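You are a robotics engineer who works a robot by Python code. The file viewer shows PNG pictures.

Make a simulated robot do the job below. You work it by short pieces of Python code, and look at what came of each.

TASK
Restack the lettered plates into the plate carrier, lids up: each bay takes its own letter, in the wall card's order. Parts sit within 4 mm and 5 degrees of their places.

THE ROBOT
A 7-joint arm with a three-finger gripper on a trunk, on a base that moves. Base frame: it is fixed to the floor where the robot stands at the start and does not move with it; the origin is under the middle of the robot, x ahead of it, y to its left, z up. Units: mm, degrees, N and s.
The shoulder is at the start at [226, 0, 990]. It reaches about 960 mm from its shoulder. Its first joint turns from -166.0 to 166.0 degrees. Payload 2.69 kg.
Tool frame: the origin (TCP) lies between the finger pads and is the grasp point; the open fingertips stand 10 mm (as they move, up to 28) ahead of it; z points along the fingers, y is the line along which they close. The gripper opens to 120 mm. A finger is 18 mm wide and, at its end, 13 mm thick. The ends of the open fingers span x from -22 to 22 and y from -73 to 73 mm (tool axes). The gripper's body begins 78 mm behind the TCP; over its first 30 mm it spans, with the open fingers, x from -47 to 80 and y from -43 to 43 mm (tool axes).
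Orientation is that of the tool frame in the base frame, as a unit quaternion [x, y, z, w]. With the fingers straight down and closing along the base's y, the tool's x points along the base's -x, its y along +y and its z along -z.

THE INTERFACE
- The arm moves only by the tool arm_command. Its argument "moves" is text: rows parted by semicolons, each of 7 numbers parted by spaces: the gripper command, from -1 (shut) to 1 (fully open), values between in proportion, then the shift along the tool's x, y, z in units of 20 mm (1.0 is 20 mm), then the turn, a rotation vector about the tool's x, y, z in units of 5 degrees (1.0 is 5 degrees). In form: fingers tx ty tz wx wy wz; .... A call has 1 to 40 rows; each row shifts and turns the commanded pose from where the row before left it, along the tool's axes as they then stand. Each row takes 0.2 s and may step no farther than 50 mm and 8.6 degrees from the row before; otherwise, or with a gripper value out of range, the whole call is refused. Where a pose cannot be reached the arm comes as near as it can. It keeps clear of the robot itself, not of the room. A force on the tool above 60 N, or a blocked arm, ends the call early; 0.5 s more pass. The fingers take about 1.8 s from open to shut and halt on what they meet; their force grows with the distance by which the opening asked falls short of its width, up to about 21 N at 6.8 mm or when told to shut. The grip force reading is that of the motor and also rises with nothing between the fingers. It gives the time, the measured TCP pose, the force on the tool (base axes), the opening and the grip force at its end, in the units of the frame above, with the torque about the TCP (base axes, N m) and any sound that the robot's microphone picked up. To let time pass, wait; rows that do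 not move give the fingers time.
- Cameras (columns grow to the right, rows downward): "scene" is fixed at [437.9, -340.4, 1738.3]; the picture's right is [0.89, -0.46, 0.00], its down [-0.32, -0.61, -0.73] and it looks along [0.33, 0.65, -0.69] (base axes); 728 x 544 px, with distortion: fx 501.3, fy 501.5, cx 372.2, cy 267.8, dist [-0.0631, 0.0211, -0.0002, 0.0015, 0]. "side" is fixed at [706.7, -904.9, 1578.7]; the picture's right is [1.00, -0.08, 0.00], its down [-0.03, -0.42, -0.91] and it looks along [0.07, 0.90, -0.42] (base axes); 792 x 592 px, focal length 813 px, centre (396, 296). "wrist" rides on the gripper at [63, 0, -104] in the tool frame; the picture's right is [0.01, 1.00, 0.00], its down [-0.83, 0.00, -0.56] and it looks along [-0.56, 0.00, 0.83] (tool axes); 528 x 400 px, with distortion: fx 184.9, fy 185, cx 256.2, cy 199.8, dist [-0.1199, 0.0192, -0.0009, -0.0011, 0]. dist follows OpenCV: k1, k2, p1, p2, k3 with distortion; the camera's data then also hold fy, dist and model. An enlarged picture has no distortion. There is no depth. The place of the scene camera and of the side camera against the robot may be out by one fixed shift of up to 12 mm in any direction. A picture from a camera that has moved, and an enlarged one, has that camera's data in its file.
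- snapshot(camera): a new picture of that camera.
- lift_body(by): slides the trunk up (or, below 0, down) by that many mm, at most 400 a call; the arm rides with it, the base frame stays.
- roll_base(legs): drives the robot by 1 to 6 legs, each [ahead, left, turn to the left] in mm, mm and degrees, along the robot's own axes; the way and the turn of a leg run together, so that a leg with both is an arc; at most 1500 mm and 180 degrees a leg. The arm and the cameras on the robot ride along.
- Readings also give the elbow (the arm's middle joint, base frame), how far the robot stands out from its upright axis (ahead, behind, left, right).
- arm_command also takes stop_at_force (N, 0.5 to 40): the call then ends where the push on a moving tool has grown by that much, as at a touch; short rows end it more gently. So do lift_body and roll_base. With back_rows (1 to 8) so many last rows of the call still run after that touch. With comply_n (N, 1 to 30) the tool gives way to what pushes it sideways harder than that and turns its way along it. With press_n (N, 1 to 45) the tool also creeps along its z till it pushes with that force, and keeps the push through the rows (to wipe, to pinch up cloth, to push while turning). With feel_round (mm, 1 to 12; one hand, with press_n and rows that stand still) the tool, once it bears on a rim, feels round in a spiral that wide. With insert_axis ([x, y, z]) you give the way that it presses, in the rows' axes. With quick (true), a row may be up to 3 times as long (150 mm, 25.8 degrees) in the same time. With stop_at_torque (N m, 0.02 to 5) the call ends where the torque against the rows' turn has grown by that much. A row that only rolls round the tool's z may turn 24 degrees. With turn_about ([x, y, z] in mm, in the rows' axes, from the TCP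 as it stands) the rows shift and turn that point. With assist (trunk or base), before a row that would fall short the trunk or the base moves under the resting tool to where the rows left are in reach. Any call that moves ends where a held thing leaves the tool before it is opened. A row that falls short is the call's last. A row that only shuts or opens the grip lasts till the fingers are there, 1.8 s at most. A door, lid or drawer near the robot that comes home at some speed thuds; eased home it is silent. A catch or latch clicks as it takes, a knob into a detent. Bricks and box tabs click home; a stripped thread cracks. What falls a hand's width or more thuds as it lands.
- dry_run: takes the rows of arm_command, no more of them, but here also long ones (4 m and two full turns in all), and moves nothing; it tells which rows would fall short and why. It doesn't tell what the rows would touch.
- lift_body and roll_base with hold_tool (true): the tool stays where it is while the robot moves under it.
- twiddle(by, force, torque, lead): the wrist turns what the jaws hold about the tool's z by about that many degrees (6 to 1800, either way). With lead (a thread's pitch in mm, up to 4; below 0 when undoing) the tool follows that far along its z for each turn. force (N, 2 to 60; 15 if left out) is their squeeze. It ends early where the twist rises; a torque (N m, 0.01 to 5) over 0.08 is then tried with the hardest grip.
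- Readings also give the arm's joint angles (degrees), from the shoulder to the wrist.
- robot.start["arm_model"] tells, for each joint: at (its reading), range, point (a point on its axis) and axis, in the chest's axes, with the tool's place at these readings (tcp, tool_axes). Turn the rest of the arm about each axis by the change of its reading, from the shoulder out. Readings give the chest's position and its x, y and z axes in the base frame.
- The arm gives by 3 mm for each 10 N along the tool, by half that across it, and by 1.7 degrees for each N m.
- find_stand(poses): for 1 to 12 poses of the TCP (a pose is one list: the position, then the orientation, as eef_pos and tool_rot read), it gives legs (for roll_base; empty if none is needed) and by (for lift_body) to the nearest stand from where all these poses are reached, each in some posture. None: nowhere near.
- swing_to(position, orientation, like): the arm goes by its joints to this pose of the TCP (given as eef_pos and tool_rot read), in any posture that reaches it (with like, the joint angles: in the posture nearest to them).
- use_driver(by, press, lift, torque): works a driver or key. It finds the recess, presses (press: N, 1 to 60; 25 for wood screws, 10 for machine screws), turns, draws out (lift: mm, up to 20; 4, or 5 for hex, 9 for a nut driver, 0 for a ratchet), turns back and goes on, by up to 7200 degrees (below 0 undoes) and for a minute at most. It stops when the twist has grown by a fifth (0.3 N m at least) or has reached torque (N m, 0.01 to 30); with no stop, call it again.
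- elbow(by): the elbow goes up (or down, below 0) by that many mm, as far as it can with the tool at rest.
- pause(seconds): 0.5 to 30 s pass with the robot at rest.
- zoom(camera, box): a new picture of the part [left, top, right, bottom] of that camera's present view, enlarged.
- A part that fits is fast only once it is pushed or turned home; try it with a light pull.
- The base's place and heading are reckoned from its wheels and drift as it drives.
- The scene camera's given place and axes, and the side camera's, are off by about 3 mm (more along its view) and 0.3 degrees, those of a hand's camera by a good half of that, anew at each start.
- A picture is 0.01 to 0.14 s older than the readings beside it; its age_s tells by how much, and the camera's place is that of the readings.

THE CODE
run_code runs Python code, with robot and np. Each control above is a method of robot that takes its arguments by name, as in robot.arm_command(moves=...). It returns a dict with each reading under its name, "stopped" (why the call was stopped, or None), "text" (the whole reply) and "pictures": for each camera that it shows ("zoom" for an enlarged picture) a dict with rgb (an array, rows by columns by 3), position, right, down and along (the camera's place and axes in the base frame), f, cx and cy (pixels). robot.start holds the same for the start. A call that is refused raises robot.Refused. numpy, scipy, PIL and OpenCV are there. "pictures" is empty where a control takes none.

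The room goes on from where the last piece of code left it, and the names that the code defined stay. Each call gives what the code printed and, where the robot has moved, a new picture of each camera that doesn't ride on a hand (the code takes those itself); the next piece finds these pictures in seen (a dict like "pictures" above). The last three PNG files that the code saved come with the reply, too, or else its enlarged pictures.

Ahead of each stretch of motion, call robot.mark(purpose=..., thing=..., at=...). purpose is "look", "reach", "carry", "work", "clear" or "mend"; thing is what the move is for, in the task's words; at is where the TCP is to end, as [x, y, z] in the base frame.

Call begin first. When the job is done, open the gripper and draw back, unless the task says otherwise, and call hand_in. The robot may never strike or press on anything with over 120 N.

Request:
begin()

```text
The code runs in /workdir/runs/start0.
clock: 0.0
eef_pos: [515.7, -123.2, 1000.5]
tool_rot: [0.0, 1.0, 0.001, 0.0]
wrist_force: [0.3, -0.9, -0.6]
ft_torque: [-0.01, -0.01, 0.0]
gripper_width: 120.0
finger_force: 0.0
joint angles: [-43.1, 105.2, 55.0, 124.2, 56.3, 108.1, 88.5]
elbow: [499.4, 214.1, 1102.7]
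trunk travel left (down, up): [-567.0, 46.0]
robot x, y, heading: [-5.8, -2.6, 0.2]
stands out: [584.0, 306.0, 306.0, 306.0]
chest position: [125.5, -0.2, 990.6]
chest axes: [[1.0, 0.0, 0.0], [0.0, 1.0, 0.0], [0.0, 0.0, 1.0]]
at 0 s; pictures: scene, side
```

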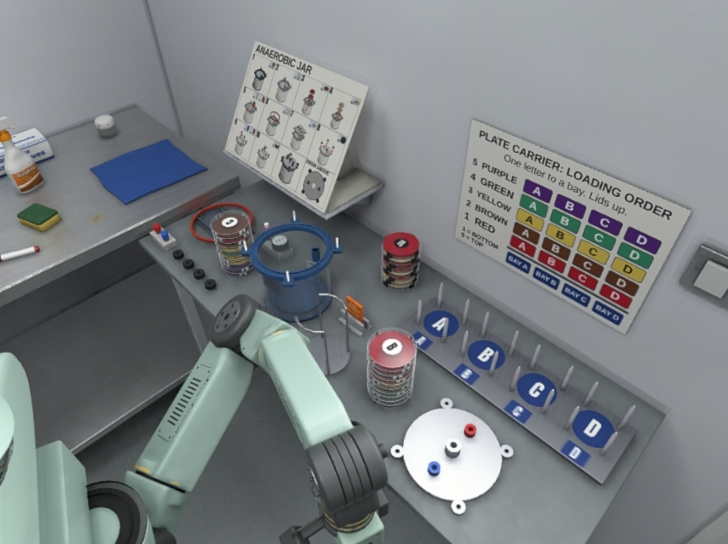

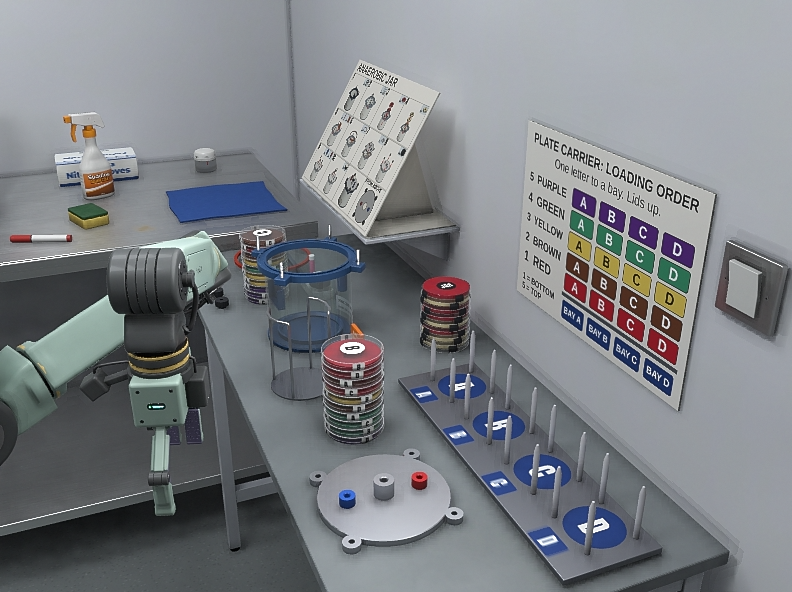

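```python
import cv2
from PIL import Image
print(robot.start.keys())
print(robot.start['arm_model'])
for k,p in robot.start['pictures'].items():
    print(k,{a:b for a,b in p.items() if a!='rgb'})
z1=robot.zoom(camera='side',box=[290,320,420,450])
z2=robot.zoom(camera='side',box=[390,255,500,365])
z3=robot.zoom(camera='side',box=[215,215,315,315])
print(z1.keys())
print({a:b for a,b in z1['pictures']['zoom'].items() if a!='rgb'}, z1['pictures']['zoom']['rgb'].shape)
```

```text
dict_keys(['stopped', 'text', 'clock', 'eef_pos', 'tool_rot', 'wrist_force', 'ft_torque', 'gripper_width', 'finger_force', 'joint angles', 'elbow', 'trunk travel left (down, up)', 'robot x, y, heading', 'stands out', 'chest position', 'chest axes', 'pictures', 'arm_model'])
{'at': [-43.05, 105.2, 54.97, 124.16, 56.26, 108.1, 88.49], 'range': [[-164.0, 164.0], [-66.0, 124.0], [-147.0, 147.0], [2.0, 147.0], [-164.0, 164.0], [-115.0, 115.0], [-172.0, 172.0]], 'point': [[100.0, 0.0, 100.0], [100.0, 0.0, 0.0], [176.2, 71.1, 28.3], [369.7, 212.4, 113.9], [396.4, 108.3, 168.4], [390.4, -124.2, 244.5], [390.4, -124.3, 174.5]], 'axis': [[0.0, 0.0, -1.0], [0.6827, -0.7307, 0.0], [0.7052, 0.6588, 0.2621], [0.5487, -0.2729, -0.7902], [-0.0244, -0.95, 0.3112], [0.9997, -0.0256, 0.0002], [0.0002, -0.0005, -1.0]], 'slides': [False, False, False, False, False, False, False], 'tcp': [390.4, -124.4, 9.1], 'tool_axes': [[-1.0, -0.0007, -0.0002], [-0.0007, 1.0, -0.0005], [0.0002, -0.0005, -1.0]]}
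scene {'position': array([ 437.9, -340.4, 1738.3]), 'right': array([ 0.8879, -0.46  ,  0.    ]), 'down': array([-0.3155, -0.609 , -0.7277]), 'along': array([ 0.3347,  0.6461, -0.6859]), 'f': 501.3, 'cx': 372.2, 'cy': 267.8, 'fy': 501.5, 'dist': array([-0.0631,  0.0211, -0.0002,  0.0015,  0.    ]), 'model': 'radial', 'age_s': 0.038}
wrist {'position': array([ 453.5, -124.9, 1103.4]), 'right': array([-0.0066,  1.    ,  0.0011]), 'down': array([0.8306, 0.0049, 0.5569]), 'along': array([ 0.5569,  0.0045, -0.8306]), 'f': 184.9, 'cx': 256.2, 'cy': 199.8, 'fy': 185.0, 'dist': array([-0.1199,  0.0192, -0.0009, -0.0011,  0.    ]), 'model': 'radial', 'age_s': 0.037}
side {'position': array([ 706.7, -904.9, 1578.7]), 'right': array([ 0.9966, -0.0824,  0.    ]), 'down': array([-0.0346, -0.4179, -0.9079]), 'along': array([ 0.0748,  0.9048, -0.4193]), 'f': 813.3, 'cx': 396.0, 'cy': 296.0, 'age_s': 0.033}
dict_keys(['stopped', 'text', '4.55 times; it has an f, cx and cy of its own', 'pictures'])
{'position': array([ 706.7, -904.9, 1578.7]), 'right': array([ 0.9966, -0.0824,  0.    ]), 'down': array([-0.0346, -0.4179, -0.9079]), 'along': array([ 0.0748,  0.9048, -0.4193]), 'f': 3703.4, 'cx': 582.7, 'cy': -109.3, 'age_s': 0.033} (592, 792, 3)
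at 0 s; pictures: 002_zoom.png, 003_zoom.png, 004_zoom.png
```

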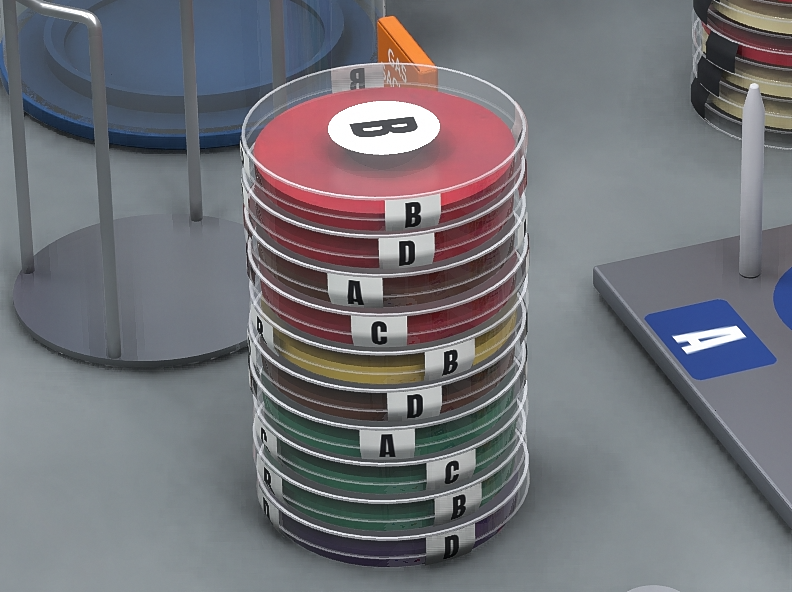

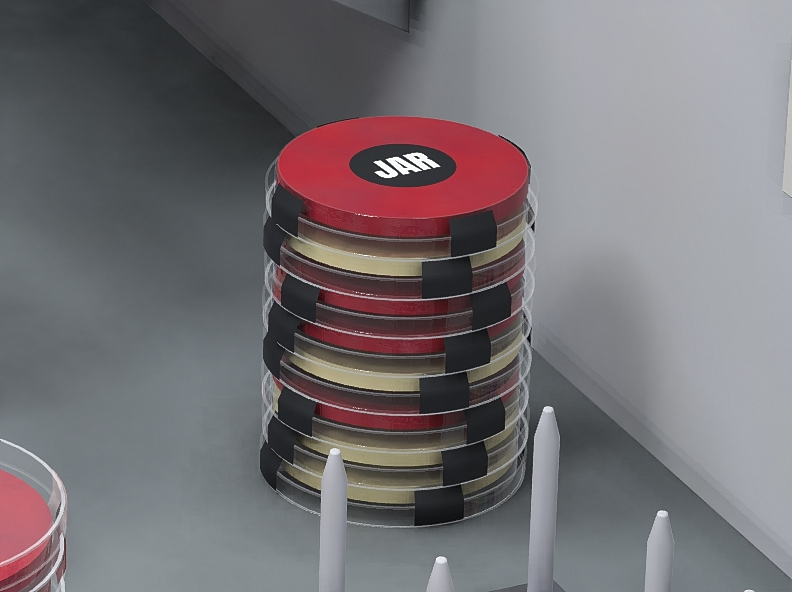

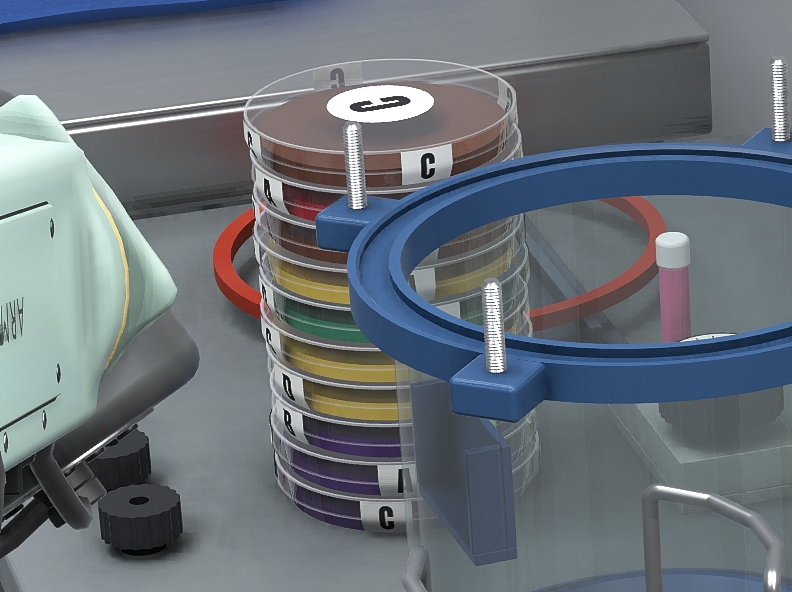

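```python
zc=robot.zoom(camera='side',box=[500,110,740,420])
z4=robot.zoom(camera='scene',box=[185,195,285,285])
z5=robot.zoom(camera='scene',box=[340,320,445,415])
```

```text
at 0 s; pictures: 005_zoom.png, 006_zoom.png, 007_zoom.png
```

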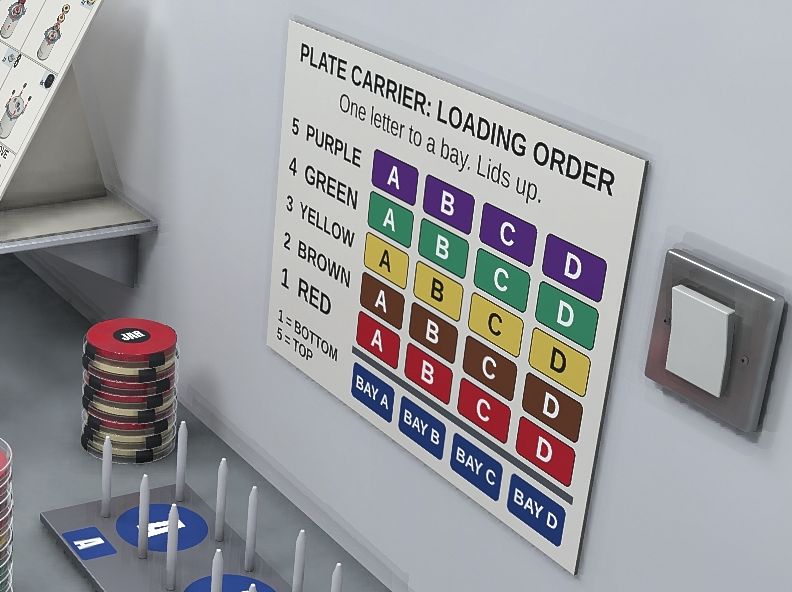

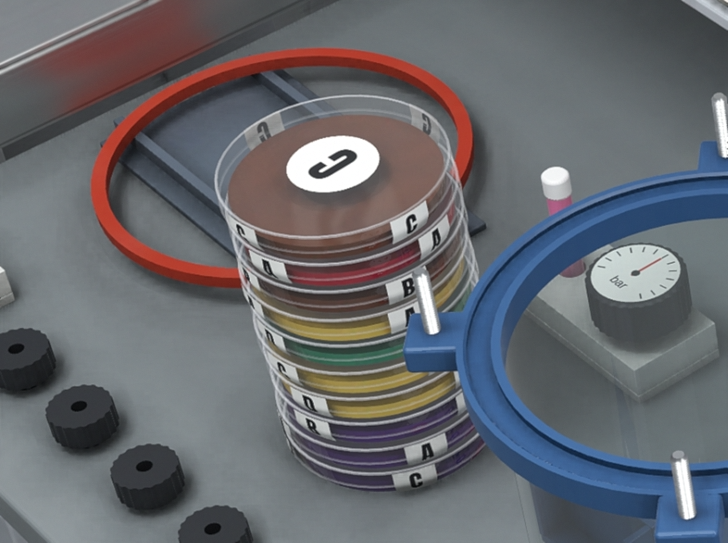

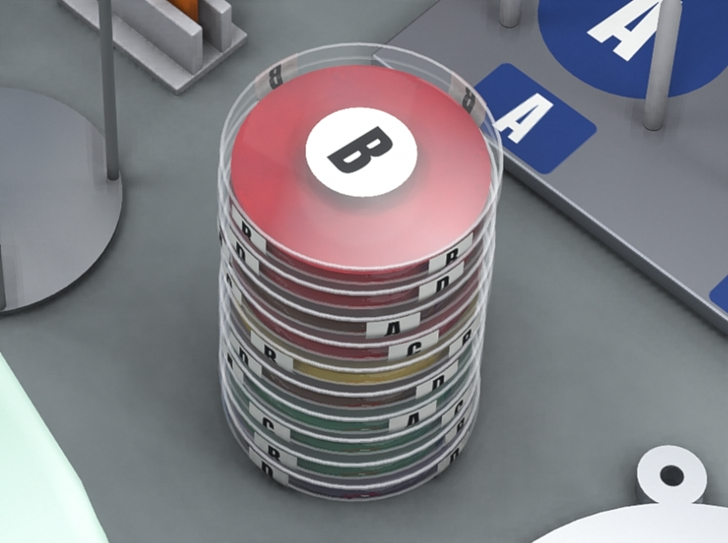

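```python
from scipy.spatial.transform import Rotation as Rot
from scipy.optimize import least_squares
def Z(cam,box):
    return robot.zoom(camera=cam,box=box)['pictures']['zoom']
def ray(p,u,v):
    fy=p.get('fy',p['f'])
    if 'dist' in p and p['dist'] is not None:
        K=np.array([[p['f'],0,p['cx']],[0,fy,p['cy']],[0,0,1.]])
        x,y=cv2.undistortPointsIter(np.array([[[u,v]]],float),K,np.array(p['dist']),None,None,(3,100,1e-9))[0,0]
    else:
        x,y=(u-p['cx'])/p['f'],(v-p['cy'])/fy
    d=x*np.array(p['right'])+y*np.array(p['down'])+np.array(p['along'])
    return np.array(p['position'],float),d/np.linalg.norm(d)
def proj(p,P):
    P=np.atleast_2d(P)-np.array(p['position'])
    x=P@p['right'];y=P@p['down'];z=P@p['along']
    x=x/z;y=y/z
    if 'dist' in p and p['dist'] is not None:
        k1,k2,p1,p2,k3=p['dist'];r2=x*x+y*y
        s=1+k1*r2+k2*r2*r2+k3*r2**3
        x,y=x*s+2*p1*x*y+p2*(r2+2*x*x),y*s+p1*(r2+2*y*y)+2*p2*x*y
    return np.stack([p['cx']+p['f']*x,p['cy']+p.get('fy',p['f'])*y],1)
def tri(*obs):
    A=np.zeros((3,3));b=np.zeros(3);R=[]
    for p,u,v in obs:
        o,d=ray(p,u,v);M=np.eye(3)-np.outer(d,d);A+=M;b+=M@o;R.append((o,M))
    X=np.linalg.solve(A,b)
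    return X,[round(float(np.linalg.norm(M@(X-o))),2) for o,M in R]
def onz(p,u,v,z):
    o,d=ray(p,u,v);return o+d*(z-o[2])/d[2]
np.set_printoptions(precision=1,suppress=True)
S1=z1['pictures']['zoom'];S2=z3['pictures']['zoom'];C2=z4['pictures']['zoom'];C1=z5['pictures']['zoom']
print(tri((S1,384,128),(C1,361,152)))
print(tri((S2,380,103),(C2,333,164)))
cS=Z('side',[390,320,680,592])
cC=Z('scene',[400,270,650,490])
w=robot.snapshot(camera='wrist')['pictures']['wrist']
Image.fromarray(cS['rgb']).save('a.png');Image.fromarray(cC['rgb']).save('b.png');Image.fromarray(w['rgb']).resize((1056,800),Image.LANCZOS).save('c.png')
```

```text
(array([ 729. ,  142.6, 1011.6]), [0.52, 0.52])
(array([ 566.3,  635.5, 1014.2]), [0.61, 0.61])
at 0 s; pictures: a.png, b.png, c.png
```

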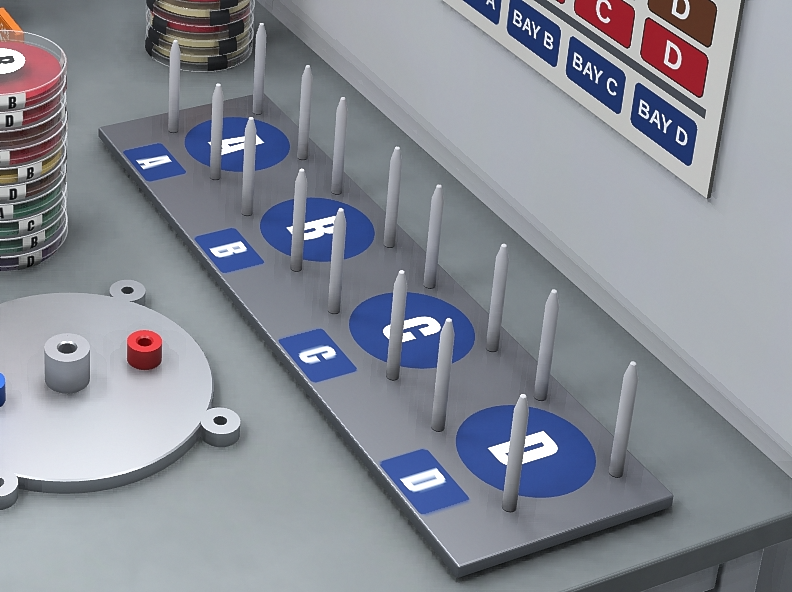

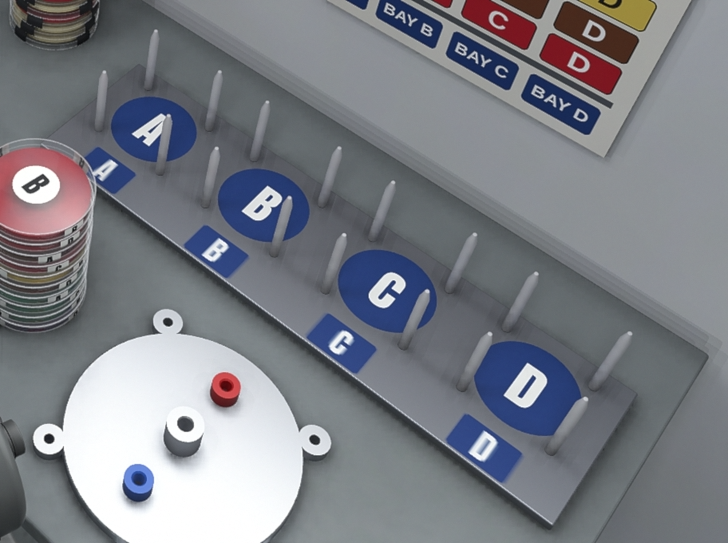

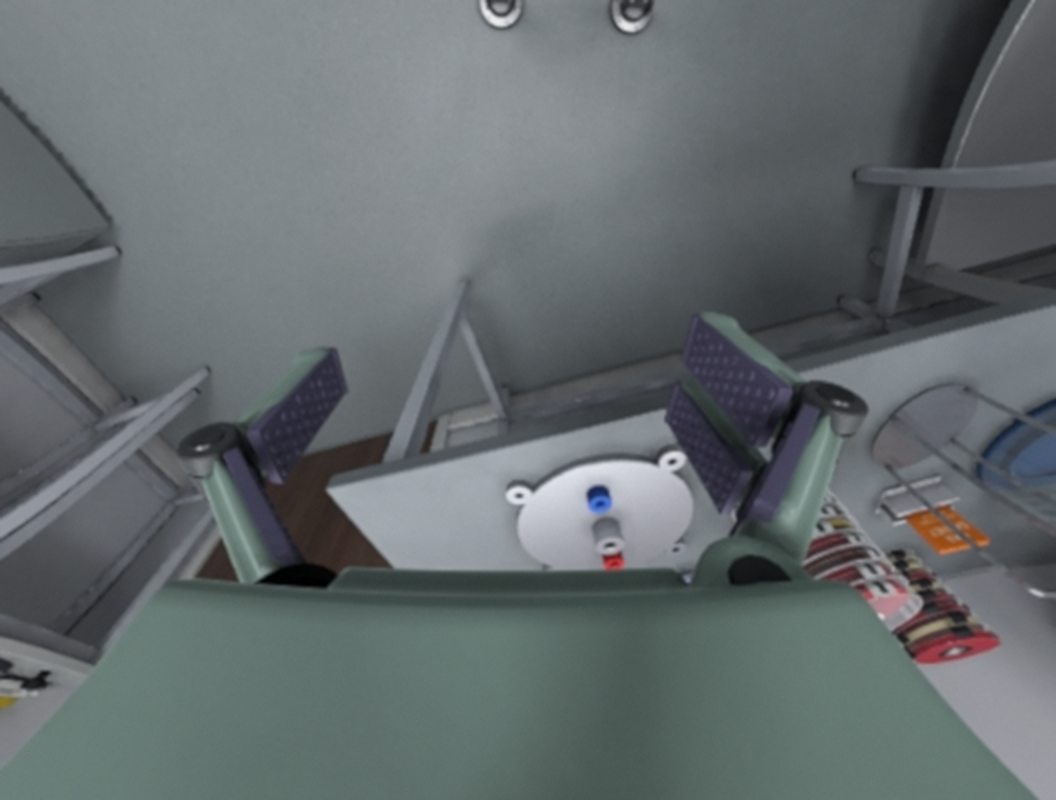

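```python
tipsS=[(176,41),(262,24),(218,85),(307,66),(251,118),(342,98),(302,170),(397,148),(341,209),(439,186),(402,271),(504,245),(449,319),(554,290),(523,395),(633,363)]
tipsC=[(104,71),(156,30),(168,115),(220,71),(217,147),(267,101),(290,197),(339,147),(345,234),(393,181),(428,290),(475,233),(490,333),(537,272),(586,398),(631,332)]
T=[]
for a,b in zip(tipsS,tipsC):
    X,e=tri((cS,*a),(cC,*b));T.append(X);print(X,e)
T=np.array(T)
for i in range(4):
    c=T[4*i:4*i+4].mean(0);print('ABCD'[i],c,np.linalg.norm(T[4*i:4*i+4,:2]-c[:2],axis=1))
for a,b in [((237,144),(154,129)),((317,229),(263,205)),((412,330),(387,291)),((526,451),(527,388))]:
    print(tri((cS,*a),(cC,*b)))
print('corner',tri((cS,459,568),(cC,553,523)),tri((cS,673,496),(cC,637,394)))
sc=robot.start['pictures']['scene'];sd=robot.start['pictures']['side']
print('table corner',tri((sd,729,556),(sc,666,411)))
g1=Z('side',[100,370,240,530]); 
g2=Z('scene',[180,170,400,400]);g3=Z('side',[200,200,420,420])
Image.fromarray(g1['rgb']).save('a.png');Image.fromarray(g2['rgb']).save('b.png');Image.fromarray(g3['rgb']).save('c.png')
```

```text
[864.3 259.4 959.4] [0.75, 0.75]
[933.1 281.2 959.6] [0.71, 0.71]
[886.  190.5 959.3] [0.64, 0.64]
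[954.5 211.5 960.3] [0.51, 0.51]
[902.  141.8 959.9] [0.36, 0.36]
[970.3 164.3 959.6] [0.54, 0.54]
[924.3  72.9 959.5] [0.53, 0.53]
[993.2  96.  958.7] [0.66, 0.66]
[939.9  24.3 960.1] [0.58, 0.58]
[1009.2   48.   958.4] [0.62, 0.62]
[962.5 -43.8 959.5] [0.54, 0.54]
[1031.6  -20.9  958.4] [0.61, 0.61]
[978.  -91.9 959. ] [0.8, 0.8]
[1047.1  -69.6  959.2] [0.57, 0.57]
[1000.3 -160.7  958.7] [0.65, 0.65]
[1069.6 -138.5  958.4] [0.44, 0.44]
A [909.5 235.6 959.7] [51.  51.3 50.9 51.1]
B [947.4 118.7 959.4] [51.  50.9 51.4 51.1]
C [985.8   1.9 959.1] [51.1 51.7 51.3 51.2]
D [1023.7 -115.2  958.8] [51.3 51.2 51.2 51.5]
(array([909.1, 234.3, 882.8]), [0.78, 0.78])
(array([947.1, 118.4, 881.5]), [1.01, 1.01])
(array([985.4,   1.2, 880.8]), [1.05, 1.05])
(array([1023.9, -115.4,  879.5]), [1.12, 1.12])
corner (array([ 961.9, -200.6,  878.3]), [0.17, 0.17]) (array([1095.7, -157.9,  878.7]), [0.96, 0.96])
table corner (array([1190.3, -153. ,  858.7]), [4.18, 4.18])
at 0 s; pictures: a.png, b.png, c.png
```

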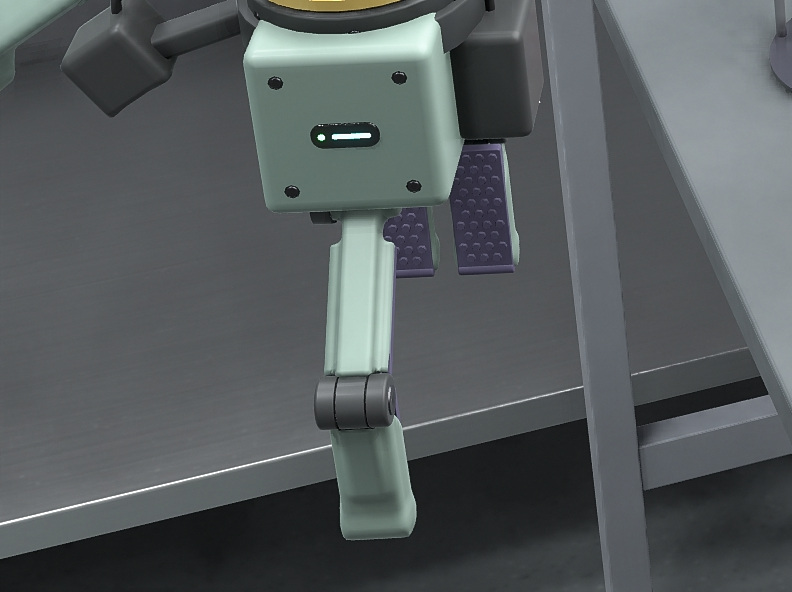

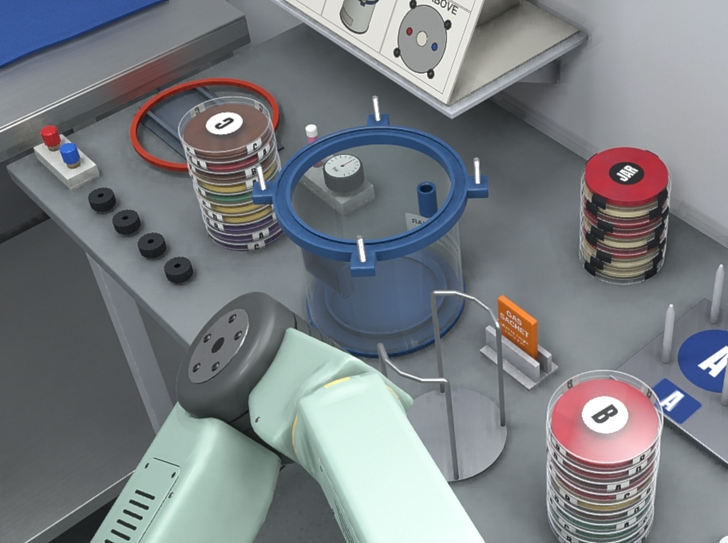

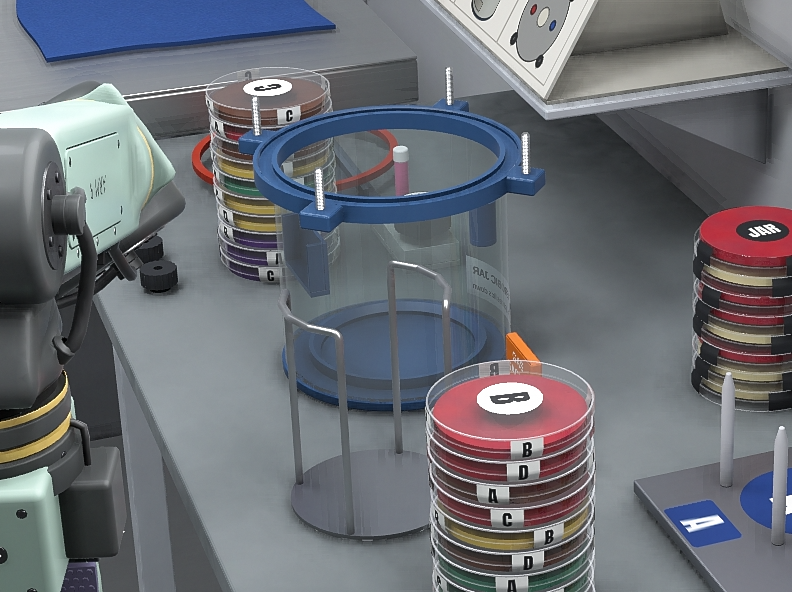

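```python
for n,a,b in [('stud1',(255,98),(257,168)),('stud2',(449,68),(375,98)),('stud3',(526,134),(476,160)),('stud4',(319,171),(360,238)),
 ('rack',(392,264),(435,294)),('rack2',(341,335),(446,381)),('shelf',(548,113),(450,113)),('JAR',(764,230),(627,173)),('vial',(401,149),(311,128)),('nut',(159,268),(178,265)),('rackfoot',(350,532),(455,479))]:
    print(n,tri((g3,*a),(g2,*b)))
for n,a,b in [('card TL',(529,121),(472,120)),('card TR',(716,192),(690,209)),('card BR',(679,409),(625,333)),('card BL',(517,291),(456,236)),('board TL',(360,60),(255,41)),('board TR',(439,92),(369,87)),('board BL',(300,180),(224,151)),('switch',(744,287),(713,278)),('lidpost',(384,479),(453,446)),('table2 corner',(253,149),(135,105)),('table far corner',(0,0),(0,0))][:-1]:
    print(n,tri((sd,*a),(sc,*b)))
print('table near-left corner',onz(g2,8,168,870), 'edge',onz(g3,100,310,870),onz(g3,250,585,870))
print('table2',onz(g2,0,125,900),onz(g2,245,18,900), tri((g3,417,58),(g2,246,17)))
# top rim diameter
for p,pts,z in [(S1,[(241,130),(527,130),(384,63),(384,197)],1011.6),(C1,[(221,152),(503,152),(361,43),(361,268)],1011.6),(S2,[(244,104),(517,104),(380,59),(380,152)],1014.2)]:
    P=np.array([onz(p,*q,z) for q in pts]);print(P,np.linalg.norm(P[0]-P[1]),np.linalg.norm(P[2]-P[3]))
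# gripper
for P in ([515.7-9,-123.2-73,990.5],[515.7+9,-123.2-73,990.5],[515.7+22,-123.2+60,990.5],[515.7+4,-123.2+60,990.5],[515.7-4,-123.2+60,990.5]): print(P,proj(g1,P))
e1=Z('side',[315,330,390,400]);e2=Z('side',[315,385,390,450])
Image.fromarray(e1['rgb']).save('a.png');Image.fromarray(e2['rgb']).save('b.png')
```

```text
stud1 (array([ 568.4,  504.3, 1054.2]), [1.53, 1.53])
stud2 (array([ 700.6,  553.5, 1054.3]), [1.07, 1.07])
stud3 (array([ 749.3,  423.5, 1053.9]), [1.3, 1.3])
stud4 (array([ 618.3,  374.7, 1053.2]), [0.33, 0.33])
rack (array([ 662.5,  323.7, 1010.7]), [0.54, 0.54])
rack2 (array([ 634. ,  233.5, 1008.1]), [1.05, 1.05])
shelf (array([ 768.7,  532.4, 1026.4]), [1.11, 1.11])
JAR (array([906.1, 414.2, 983.8]), [1.3, 1.3])
vial (array([660.9, 677.8, 944.5]), [0.99, 0.99])
nut (array([481. , 592.9, 889.9]), [0.12, 0.12])
rackfoot (array([632.2, 231.6, 876.4]), [1.01, 1.01])
card TL (array([1023.8,  368.5, 1286.5]), [1.93, 1.93])
card TR (array([1155. ,  -21.9, 1287.6]), [2.28, 2.28])
card BR (array([1154.9,  -23.4,  989.8]), [1.42, 1.42])
card BL (array([1025.2,  369.4,  990.4]), [0.93, 0.93])
board TL (array([ 780. ,  975.6, 1292.8]), [1.64, 1.64])
board TR (array([ 906.6,  577.9, 1294.9]), [1.54, 1.54])
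board BL (array([ 635.1,  930.2, 1032.6]), [0.26, 0.26])
switch (array([1168.1,  -98.7, 1199.5]), [2.12, 2.12])
lidpost (array([761.7, -28.9, 904.8]), [1.74, 1.74])
table2 corner (array([ 461.5, 1625.5,  925.6]), [6.75, 6.75])
table near-left corner [347.7 861.7 870. ] edge [439.5 566.  870. ] [576.1 189.3 870. ]
table2 [354.5 904.9 900. ] [670.4 993.3 900. ] (array([670.2, 976.7, 912.5]), [1.51, 1.51])
[[ 683.7  145.6 1011.6]
 [ 775.   138.1 1011.6]
 [ 730.9  188.4 1011.6]
 [ 727.9   98.4 1011.6]] 91.62819349867085 90.04098978701239
[[ 688.6  162.9 1011.6]
 [ 768.7  121.4 1011.6]
 [ 750.3  181.8 1011.6]
 [ 706.7  103.2 1011.6]] 90.20894105896372 89.84212818751114
[[ 521.2  639.2 1014.2]
 [ 612.8  631.7 1014.2]
 [ 563.9  680.4 1014.2]
 [ 569.8  589.9 1014.2]] 91.85140625628516 90.70058858157955
[506.70000000000005, -196.2, 990.5] [[343.8 570. ]]
[524.7, -196.2, 990.5] [[406.9 566.5]]
[537.7, -63.2, 990.5] [[513.5 294.8]]
[519.7, -63.2, 990.5] [[458.3 297.5]]
[511.70000000000005, -63.2, 990.5] [[433.6 298.6]]
at 0 s; pictures: a.png, b.png
```

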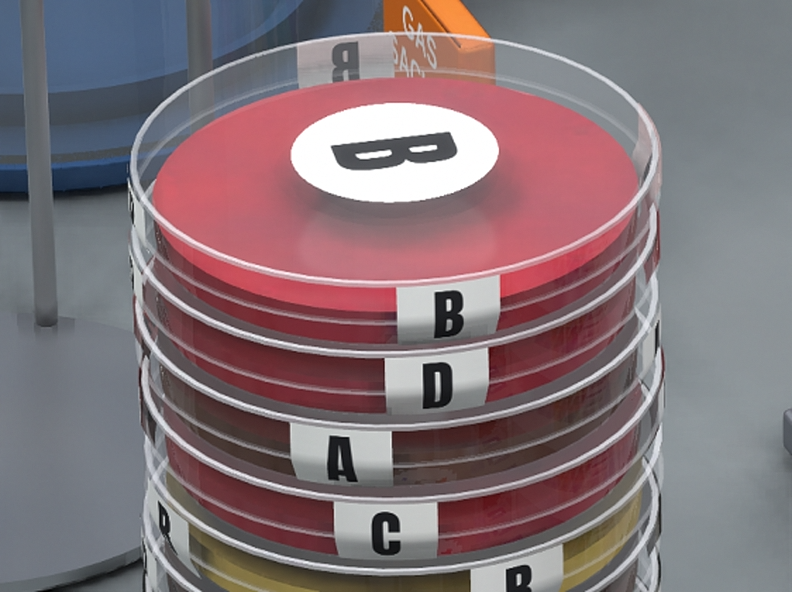

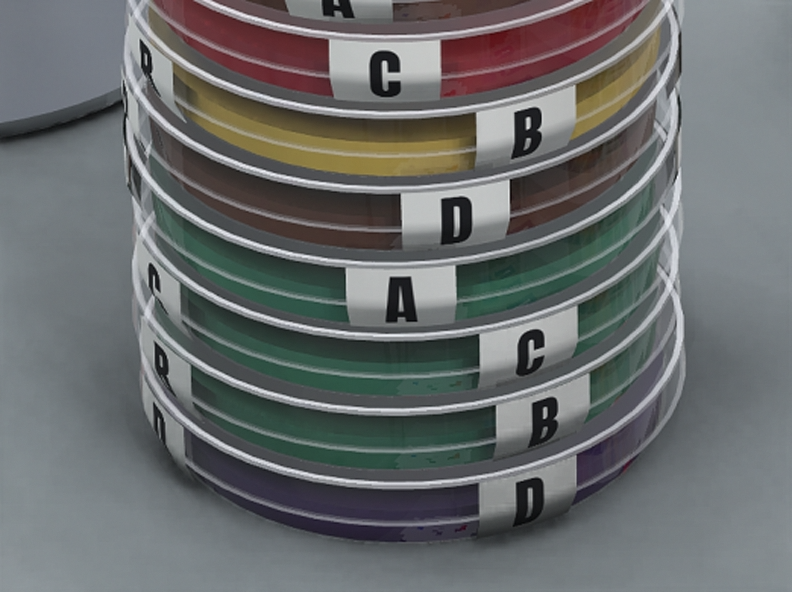

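```python
TH=np.radians(18.03);U=np.array([np.cos(TH),np.sin(TH),0]);V=np.array([-np.sin(TH),np.cos(TH),0]);ZZ=np.array([0,0,1.])
def uv(P):P=np.array(P,float);return np.array([P@U,P@V,P[2]])
def xy(u,v,z):return u*U+v*V+z*ZZ
R0=Rot.from_matrix(np.stack([-U,V,-ZZ],1));q0=R0.as_quat();print(np.round(q0,4).tolist())
bay={k:T[4*i:4*i+4].mean(0) for i,k in enumerate('ABCD')}
st1=np.array([729,142.6,1011.6]);st2=np.array([566.3,635.5,1014.2])
poses=[[*bay['D'][:2],895,*q0],[*bay['D'][:2],1020,*q0],[*bay['A'][:2],895,*q0],[*st2[:2],885,*q0],[*st2[:2],1110,*q0],[*st1[:2],885,*q0],[*st1[:2],1110,*q0]]
r=robot.find_stand(poses=[[float(x) for x in p] for p in poses]);print(r['text'])
r=robot.dry_run(moves='1 -5 5 -2 0 0 -3.6');print(r['text'])
# orthophoto
us=np.arange(1150,400,-1.0);vs=np.arange(800,-600,-1.0)
UU,VV=np.meshgrid(us,vs,indexing='ij')
def ortho(p,z):
    P=UU.reshape(-1,1)*U+VV.reshape(-1,1)*V+z*ZZ
    q=proj(p,P).reshape(UU.shape+(2,)).astype(np.float32)
    im=cv2.remap(p['rgb'],q[...,0],q[...,1],cv2.INTER_CUBIC).copy()
    for v in range(-500,800,100):
        cv2.line(im,(800-v,0),(800-v,12),(255,255,0));cv2.putText(im,str(v),(800-v-15,25),0,0.4,(255,255,0))
    for u in range(500,1150,100):
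        cv2.line(im,(0,1150-u),(12,1150-u),(255,255,0));cv2.putText(im,str(u),(14,1150-u+4),0,0.4,(255,255,0))
    return im
Image.fromarray(ortho(sc,872)).save('a.png');Image.fromarray(ortho(sd,872)).save('b.png')
```

```text
[-0.1567, 0.9876, 0.0, 0.0]
legs: [[225.0, 150.0, 0.0]]
by: 0.0
every row is in reach
at 0 s; pictures: scene, side, a.png, b.png
```

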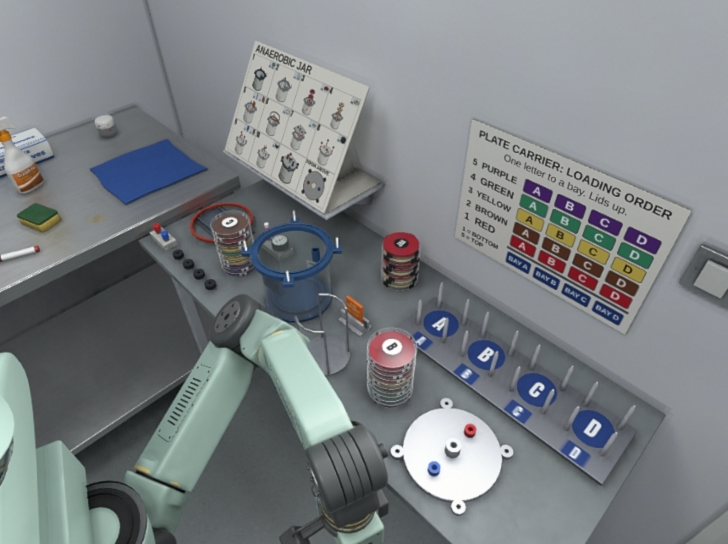

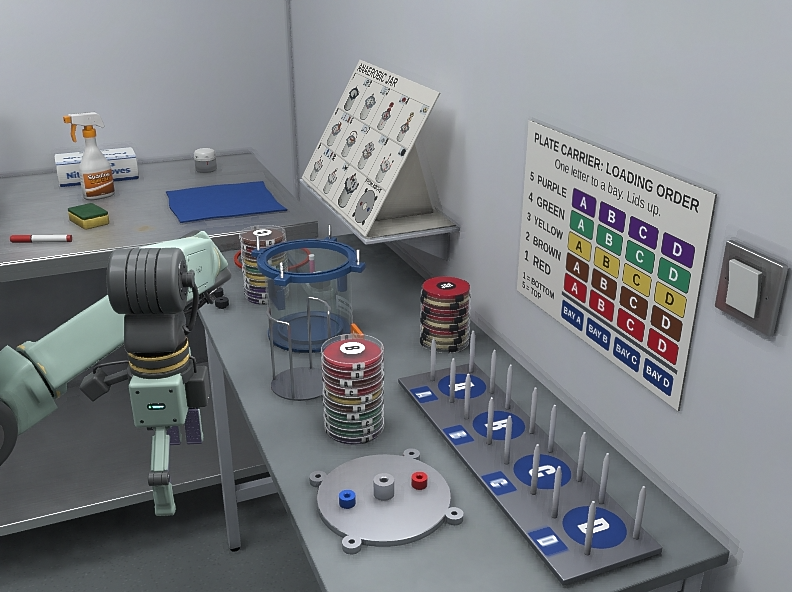

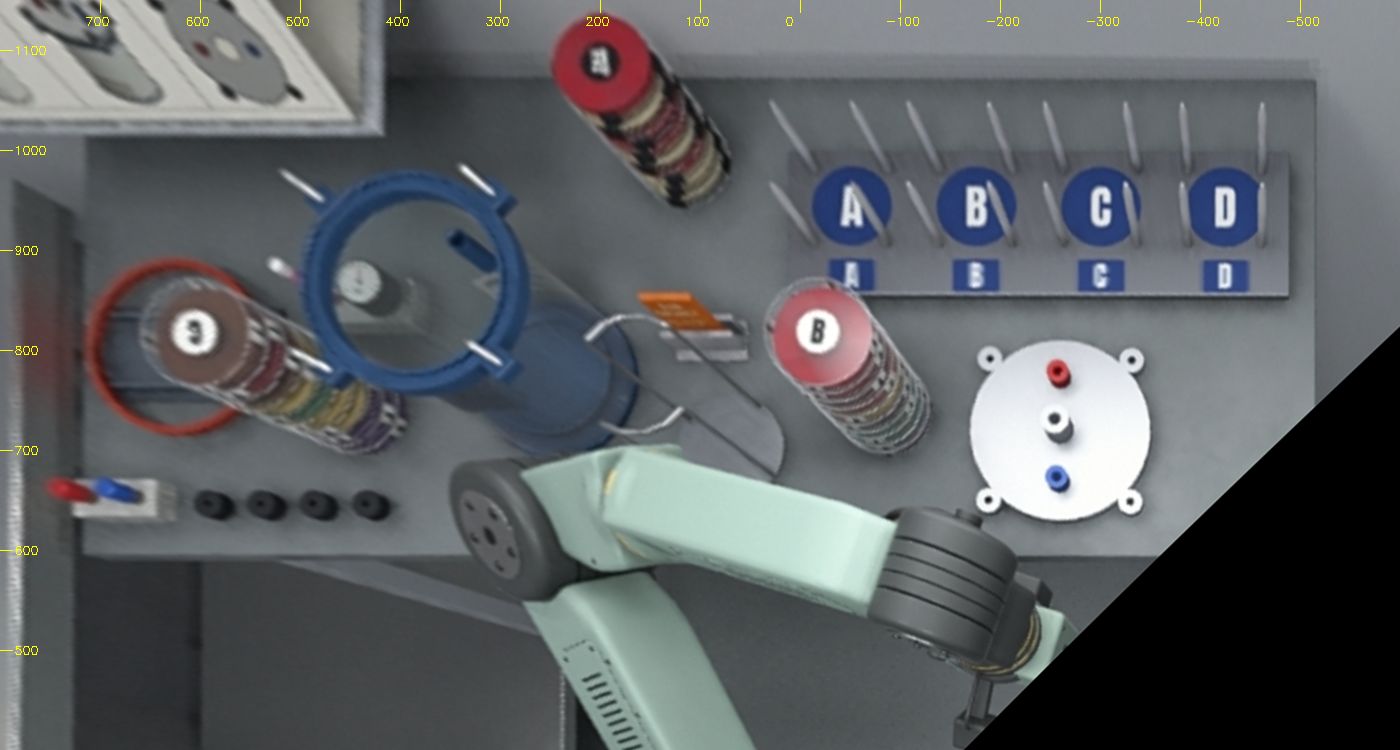

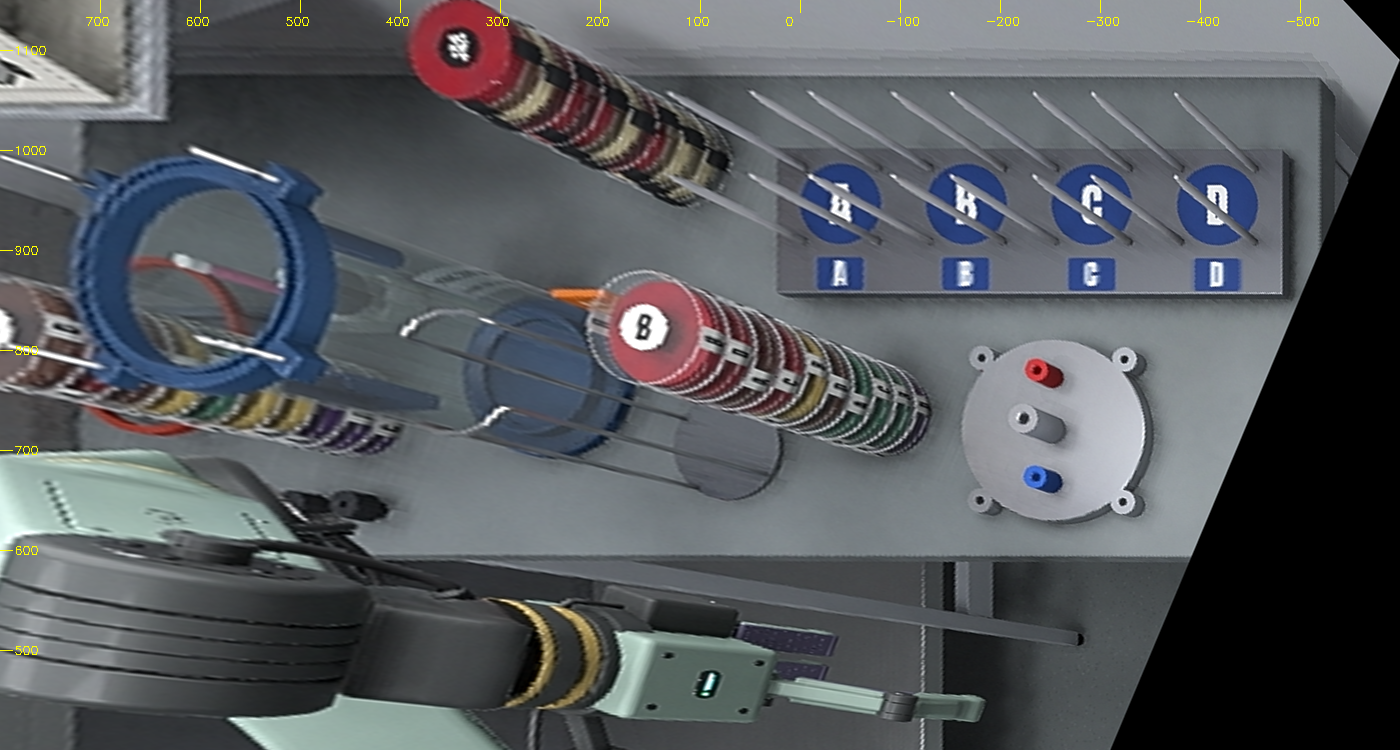

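```python
AM=robot.start['arm_model']
def fk(q):
    pts=np.array(AM['point'],float);ax=np.array(AM['axis'],float);ax/=np.linalg.norm(ax,axis=1)[:,None]
    M=np.eye(4);out=[]
    for i in range(7):
        out.append((M@np.r_[pts[i],1])[:3])
        Ri=Rot.from_rotvec(ax[i]*np.radians(q[i]-AM['at'][i])).as_matrix()
        Mi=np.eye(4);Mi[:3,:3]=Ri;Mi[:3,3]=pts[i]-Ri@pts[i];M=M@Mi
    return np.array(out),(M@np.r_[AM['tcp'],1])[:3],M[:3,:3]@np.array(AM['tool_axes']).T
el=np.array(robot.start['elbow'])
ge=Z('side',[0,220,270,420])
im=ge['rgb'].copy()
J,_,_=fk(AM['at']);J=J+np.array(robot.start['chest position'])
for P in [el,J[1],J[5],(el+J[1])/2,(el+J[5])/2]:
    for dz in (0,-40,-80,-120):
        a=proj(ge,P+[0,0,dz])[0];cv2.circle(im,(int(a[0]),int(a[1])),3,(255,0,0),-1)
Image.fromarray(im).save('a.png')
wz=Z('wrist',[70,130,450,330]);Image.fromarray(wz['rgb']).save('b.png')
rng=np.array(AM['range'])
def ik(P,R,chest,q,elz=None):
    def f(x):
        J,t,Rm=fk(x)
        e=[*(t+chest-P),*(Rot.from_matrix(Rm@R.as_matrix().T).as_rotvec()*300),*((x-q)*0.01)]
        if elz is not None:e.append((J[3][2]+chest[2]-elz)*0.05)
        return e
    s=least_squares(f,np.clip(q,rng[:,0]+.1,rng[:,1]-.1),bounds=(rng[:,0],rng[:,1]));J,t,_=fk(s.x)
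    return s.x,J[3]+chest,np.linalg.norm(t+chest-P)
chest=np.array([125.5+206,109,1031.])
q=np.array(AM['at'])
for n,P in [('s1',[*st1[:2],1060]),('B',[*bay['B'][:2],905]),('D',[*bay['D'][:2],905]),('A',[*bay['A'][:2],905]),('over jar',xy(800,237,1110)),('s2',[*st2[:2],1110]),('s2 low',[*st2[:2],895]),('s1 low',[*st1[:2],895]),('park',xy(760,-430,895))]:
    q,e,err=ik(np.array(P),R0,chest,q,1190);print(n,q,uv(e),round(err,1))
```

```text
s1 [-78.6 112.8  53.8 124.2  49.9 103.5 104. ] [ 628.   238.1 1189.6] 0.0
B [-50.7 116.9  97.7  97.6  63.9  79.7 119.4] [ 735.   115.2 1189.5] 0.0
D [ -8.  118.8 119.4  65.9  51.1  78.7 115.8] [ 757.6 -116.6 1189.2] 0.0
A [-67.4 116.8  95.5 102.3  64.6  79.6 130.7] [ 680.9  192.3 1190.3] 0.0
over jar [-107.6  113.7   63.1   93.5   62.5  112.9  164.6] [ 478.2  293.1 1190.2] 0.0
s2 [-117.8  105.6   60.6   88.7   76.   115.   172. ] [ 416.4  312.4 1144.6] 60.2
s2 low [-121.8   92.4   77.8  102.2   89.6  101.8  172. ] [ 391.8  327.3 1053.3] 43.4
s1 low [-82.1 115.1  78.6 139.5  65.1  78.1 104.7] [ 616.3  245.6 1189.9] 0.0
park [-16.5 117.   98.7  99.4  64.2  78.1  83.9] [ 766.1  -73.2 1189.8] 0.0
at 0 s; pictures: a.png, b.png
```

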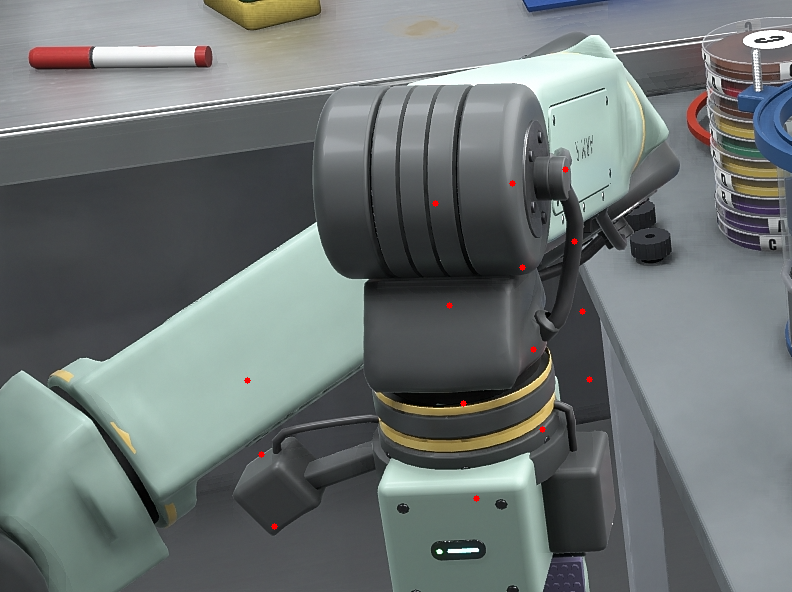

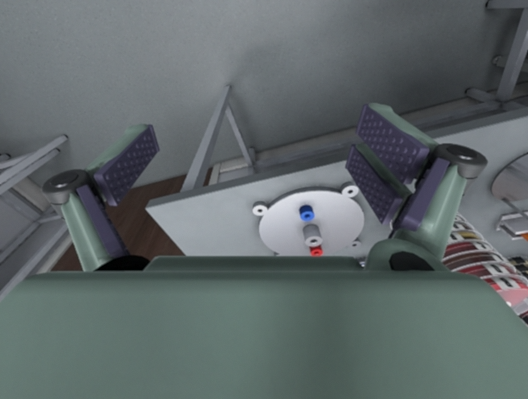

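```python
def show(r):
    print({k:r[k] for k in ['stopped','clock','eef_pos','tool_rot','wrist_force','gripper_width','finger_force','joint angles','elbow','chest position'] if k in r})
robot.mark(purpose='reach',thing='red B plate',at=[722,-14,1040])
r=robot.lift_body(by=40);show(r)
r=robot.elbow(by=50);show(r)
if r['elbow'][2]>1165:
    r=robot.roll_base(legs=[[206,109,0]]);print(r['text'])
last=r
```

```text
{'stopped': None, 'clock': 1.1, 'eef_pos': [517.7, -124.4, 1039.7], 'tool_rot': [0.0, 1.0, 0.001, 0.0], 'wrist_force': [-0.2, 0.0, 0.0], 'gripper_width': 120.0, 'finger_force': 0.1, 'joint angles': [-43.1, 105.3, 55.0, 124.1, 56.2, 108.1, 88.5], 'elbow': [494.6, 212.9, 1142.4], 'chest position': [125.7, 0.1, 1029.5]}
{'stopped': None, 'clock': 2.0, 'eef_pos': [517.7, -124.3, 1040.1], 'tool_rot': [-0.001, 1.0, 0.001, 0.0], 'wrist_force': [-0.5, 0.3, -0.4], 'gripper_width': 120.0, 'finger_force': 0.0, 'joint angles': [-48.9, 113.6, 58.4, 124.2, 52.4, 99.9, 94.5], 'elbow': [462.7, 223.4, 1193.5], 'chest position': [127.4, 0.5, 1030.7]}
clock: 4.0
eef_pos: [717.9, -10.3, 1039.0]
tool_rot: [-0.005, 1.0, 0.0, -0.001]
wrist_force: [0.4, -0.3, 0.3]
ft_torque: [0.03, 0.0, 0.02]
gripper_width: 120.0
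finger_force: 0.1
joint angles: [-48.9, 113.6, 58.4, 124.2, 52.4, 99.9, 94.5]
elbow: [661.7, 335.7, 1192.1]
trunk travel left (down, up): [-608.0, 5.0]
robot x, y, heading: [203.5, 112.1, 0.4]
stands out: [564.0, 306.0, 306.0, 306.0]
chest position: [327.0, 111.6, 1030.2]
chest axes: [[1.0, 0.0073, -0.0003], [-0.0073, 1.0, 0.0], [0.0003, 0.0, 1.0]]
at 4 s; pictures: scene, side
```

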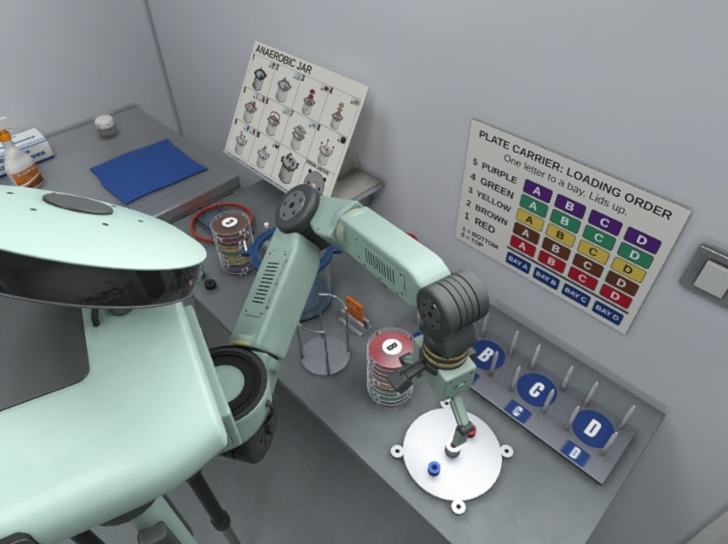

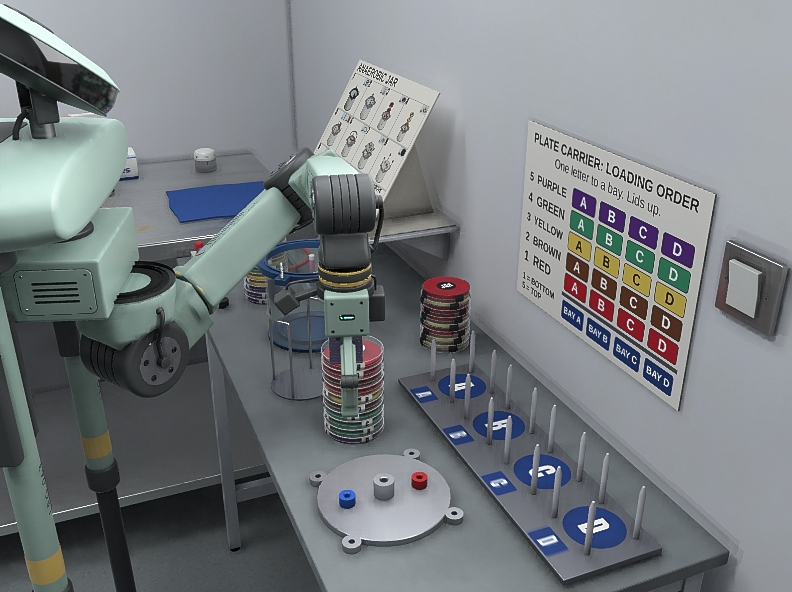

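```python
hS=Z('side',[290,280,410,420]);hC=Z('scene',[400,340,510,460])
w1=robot.snapshot(camera='wrist')['pictures']['wrist']
Image.fromarray(hS['rgb']).save('a.png');Image.fromarray(hC['rgb']).save('b.png');Image.fromarray(w1['rgb']).resize((1056,800),Image.LANCZOS).save('c.png')
print({a:b for a,b in w1.items() if a!='rgb'})
print(proj(w1,st1)*2)
```

```text
{'position': array([ 657. ,  -11.9, 1143.6]), 'right': array([-0.,  1., -0.]), 'down': array([0.8, 0. , 0.6]), 'along': array([ 0.6,  0. , -0.8]), 'f': 184.9, 'cx': 256.2, 'cy': 199.8, 'fy': 185.0, 'dist': array([-0.1,  0. , -0. , -0. ,  0. ]), 'model': 'radial', 'age_s': 0.044}
[[849.3 373.6]]
at 4 s; pictures: a.png, b.png, c.png
```

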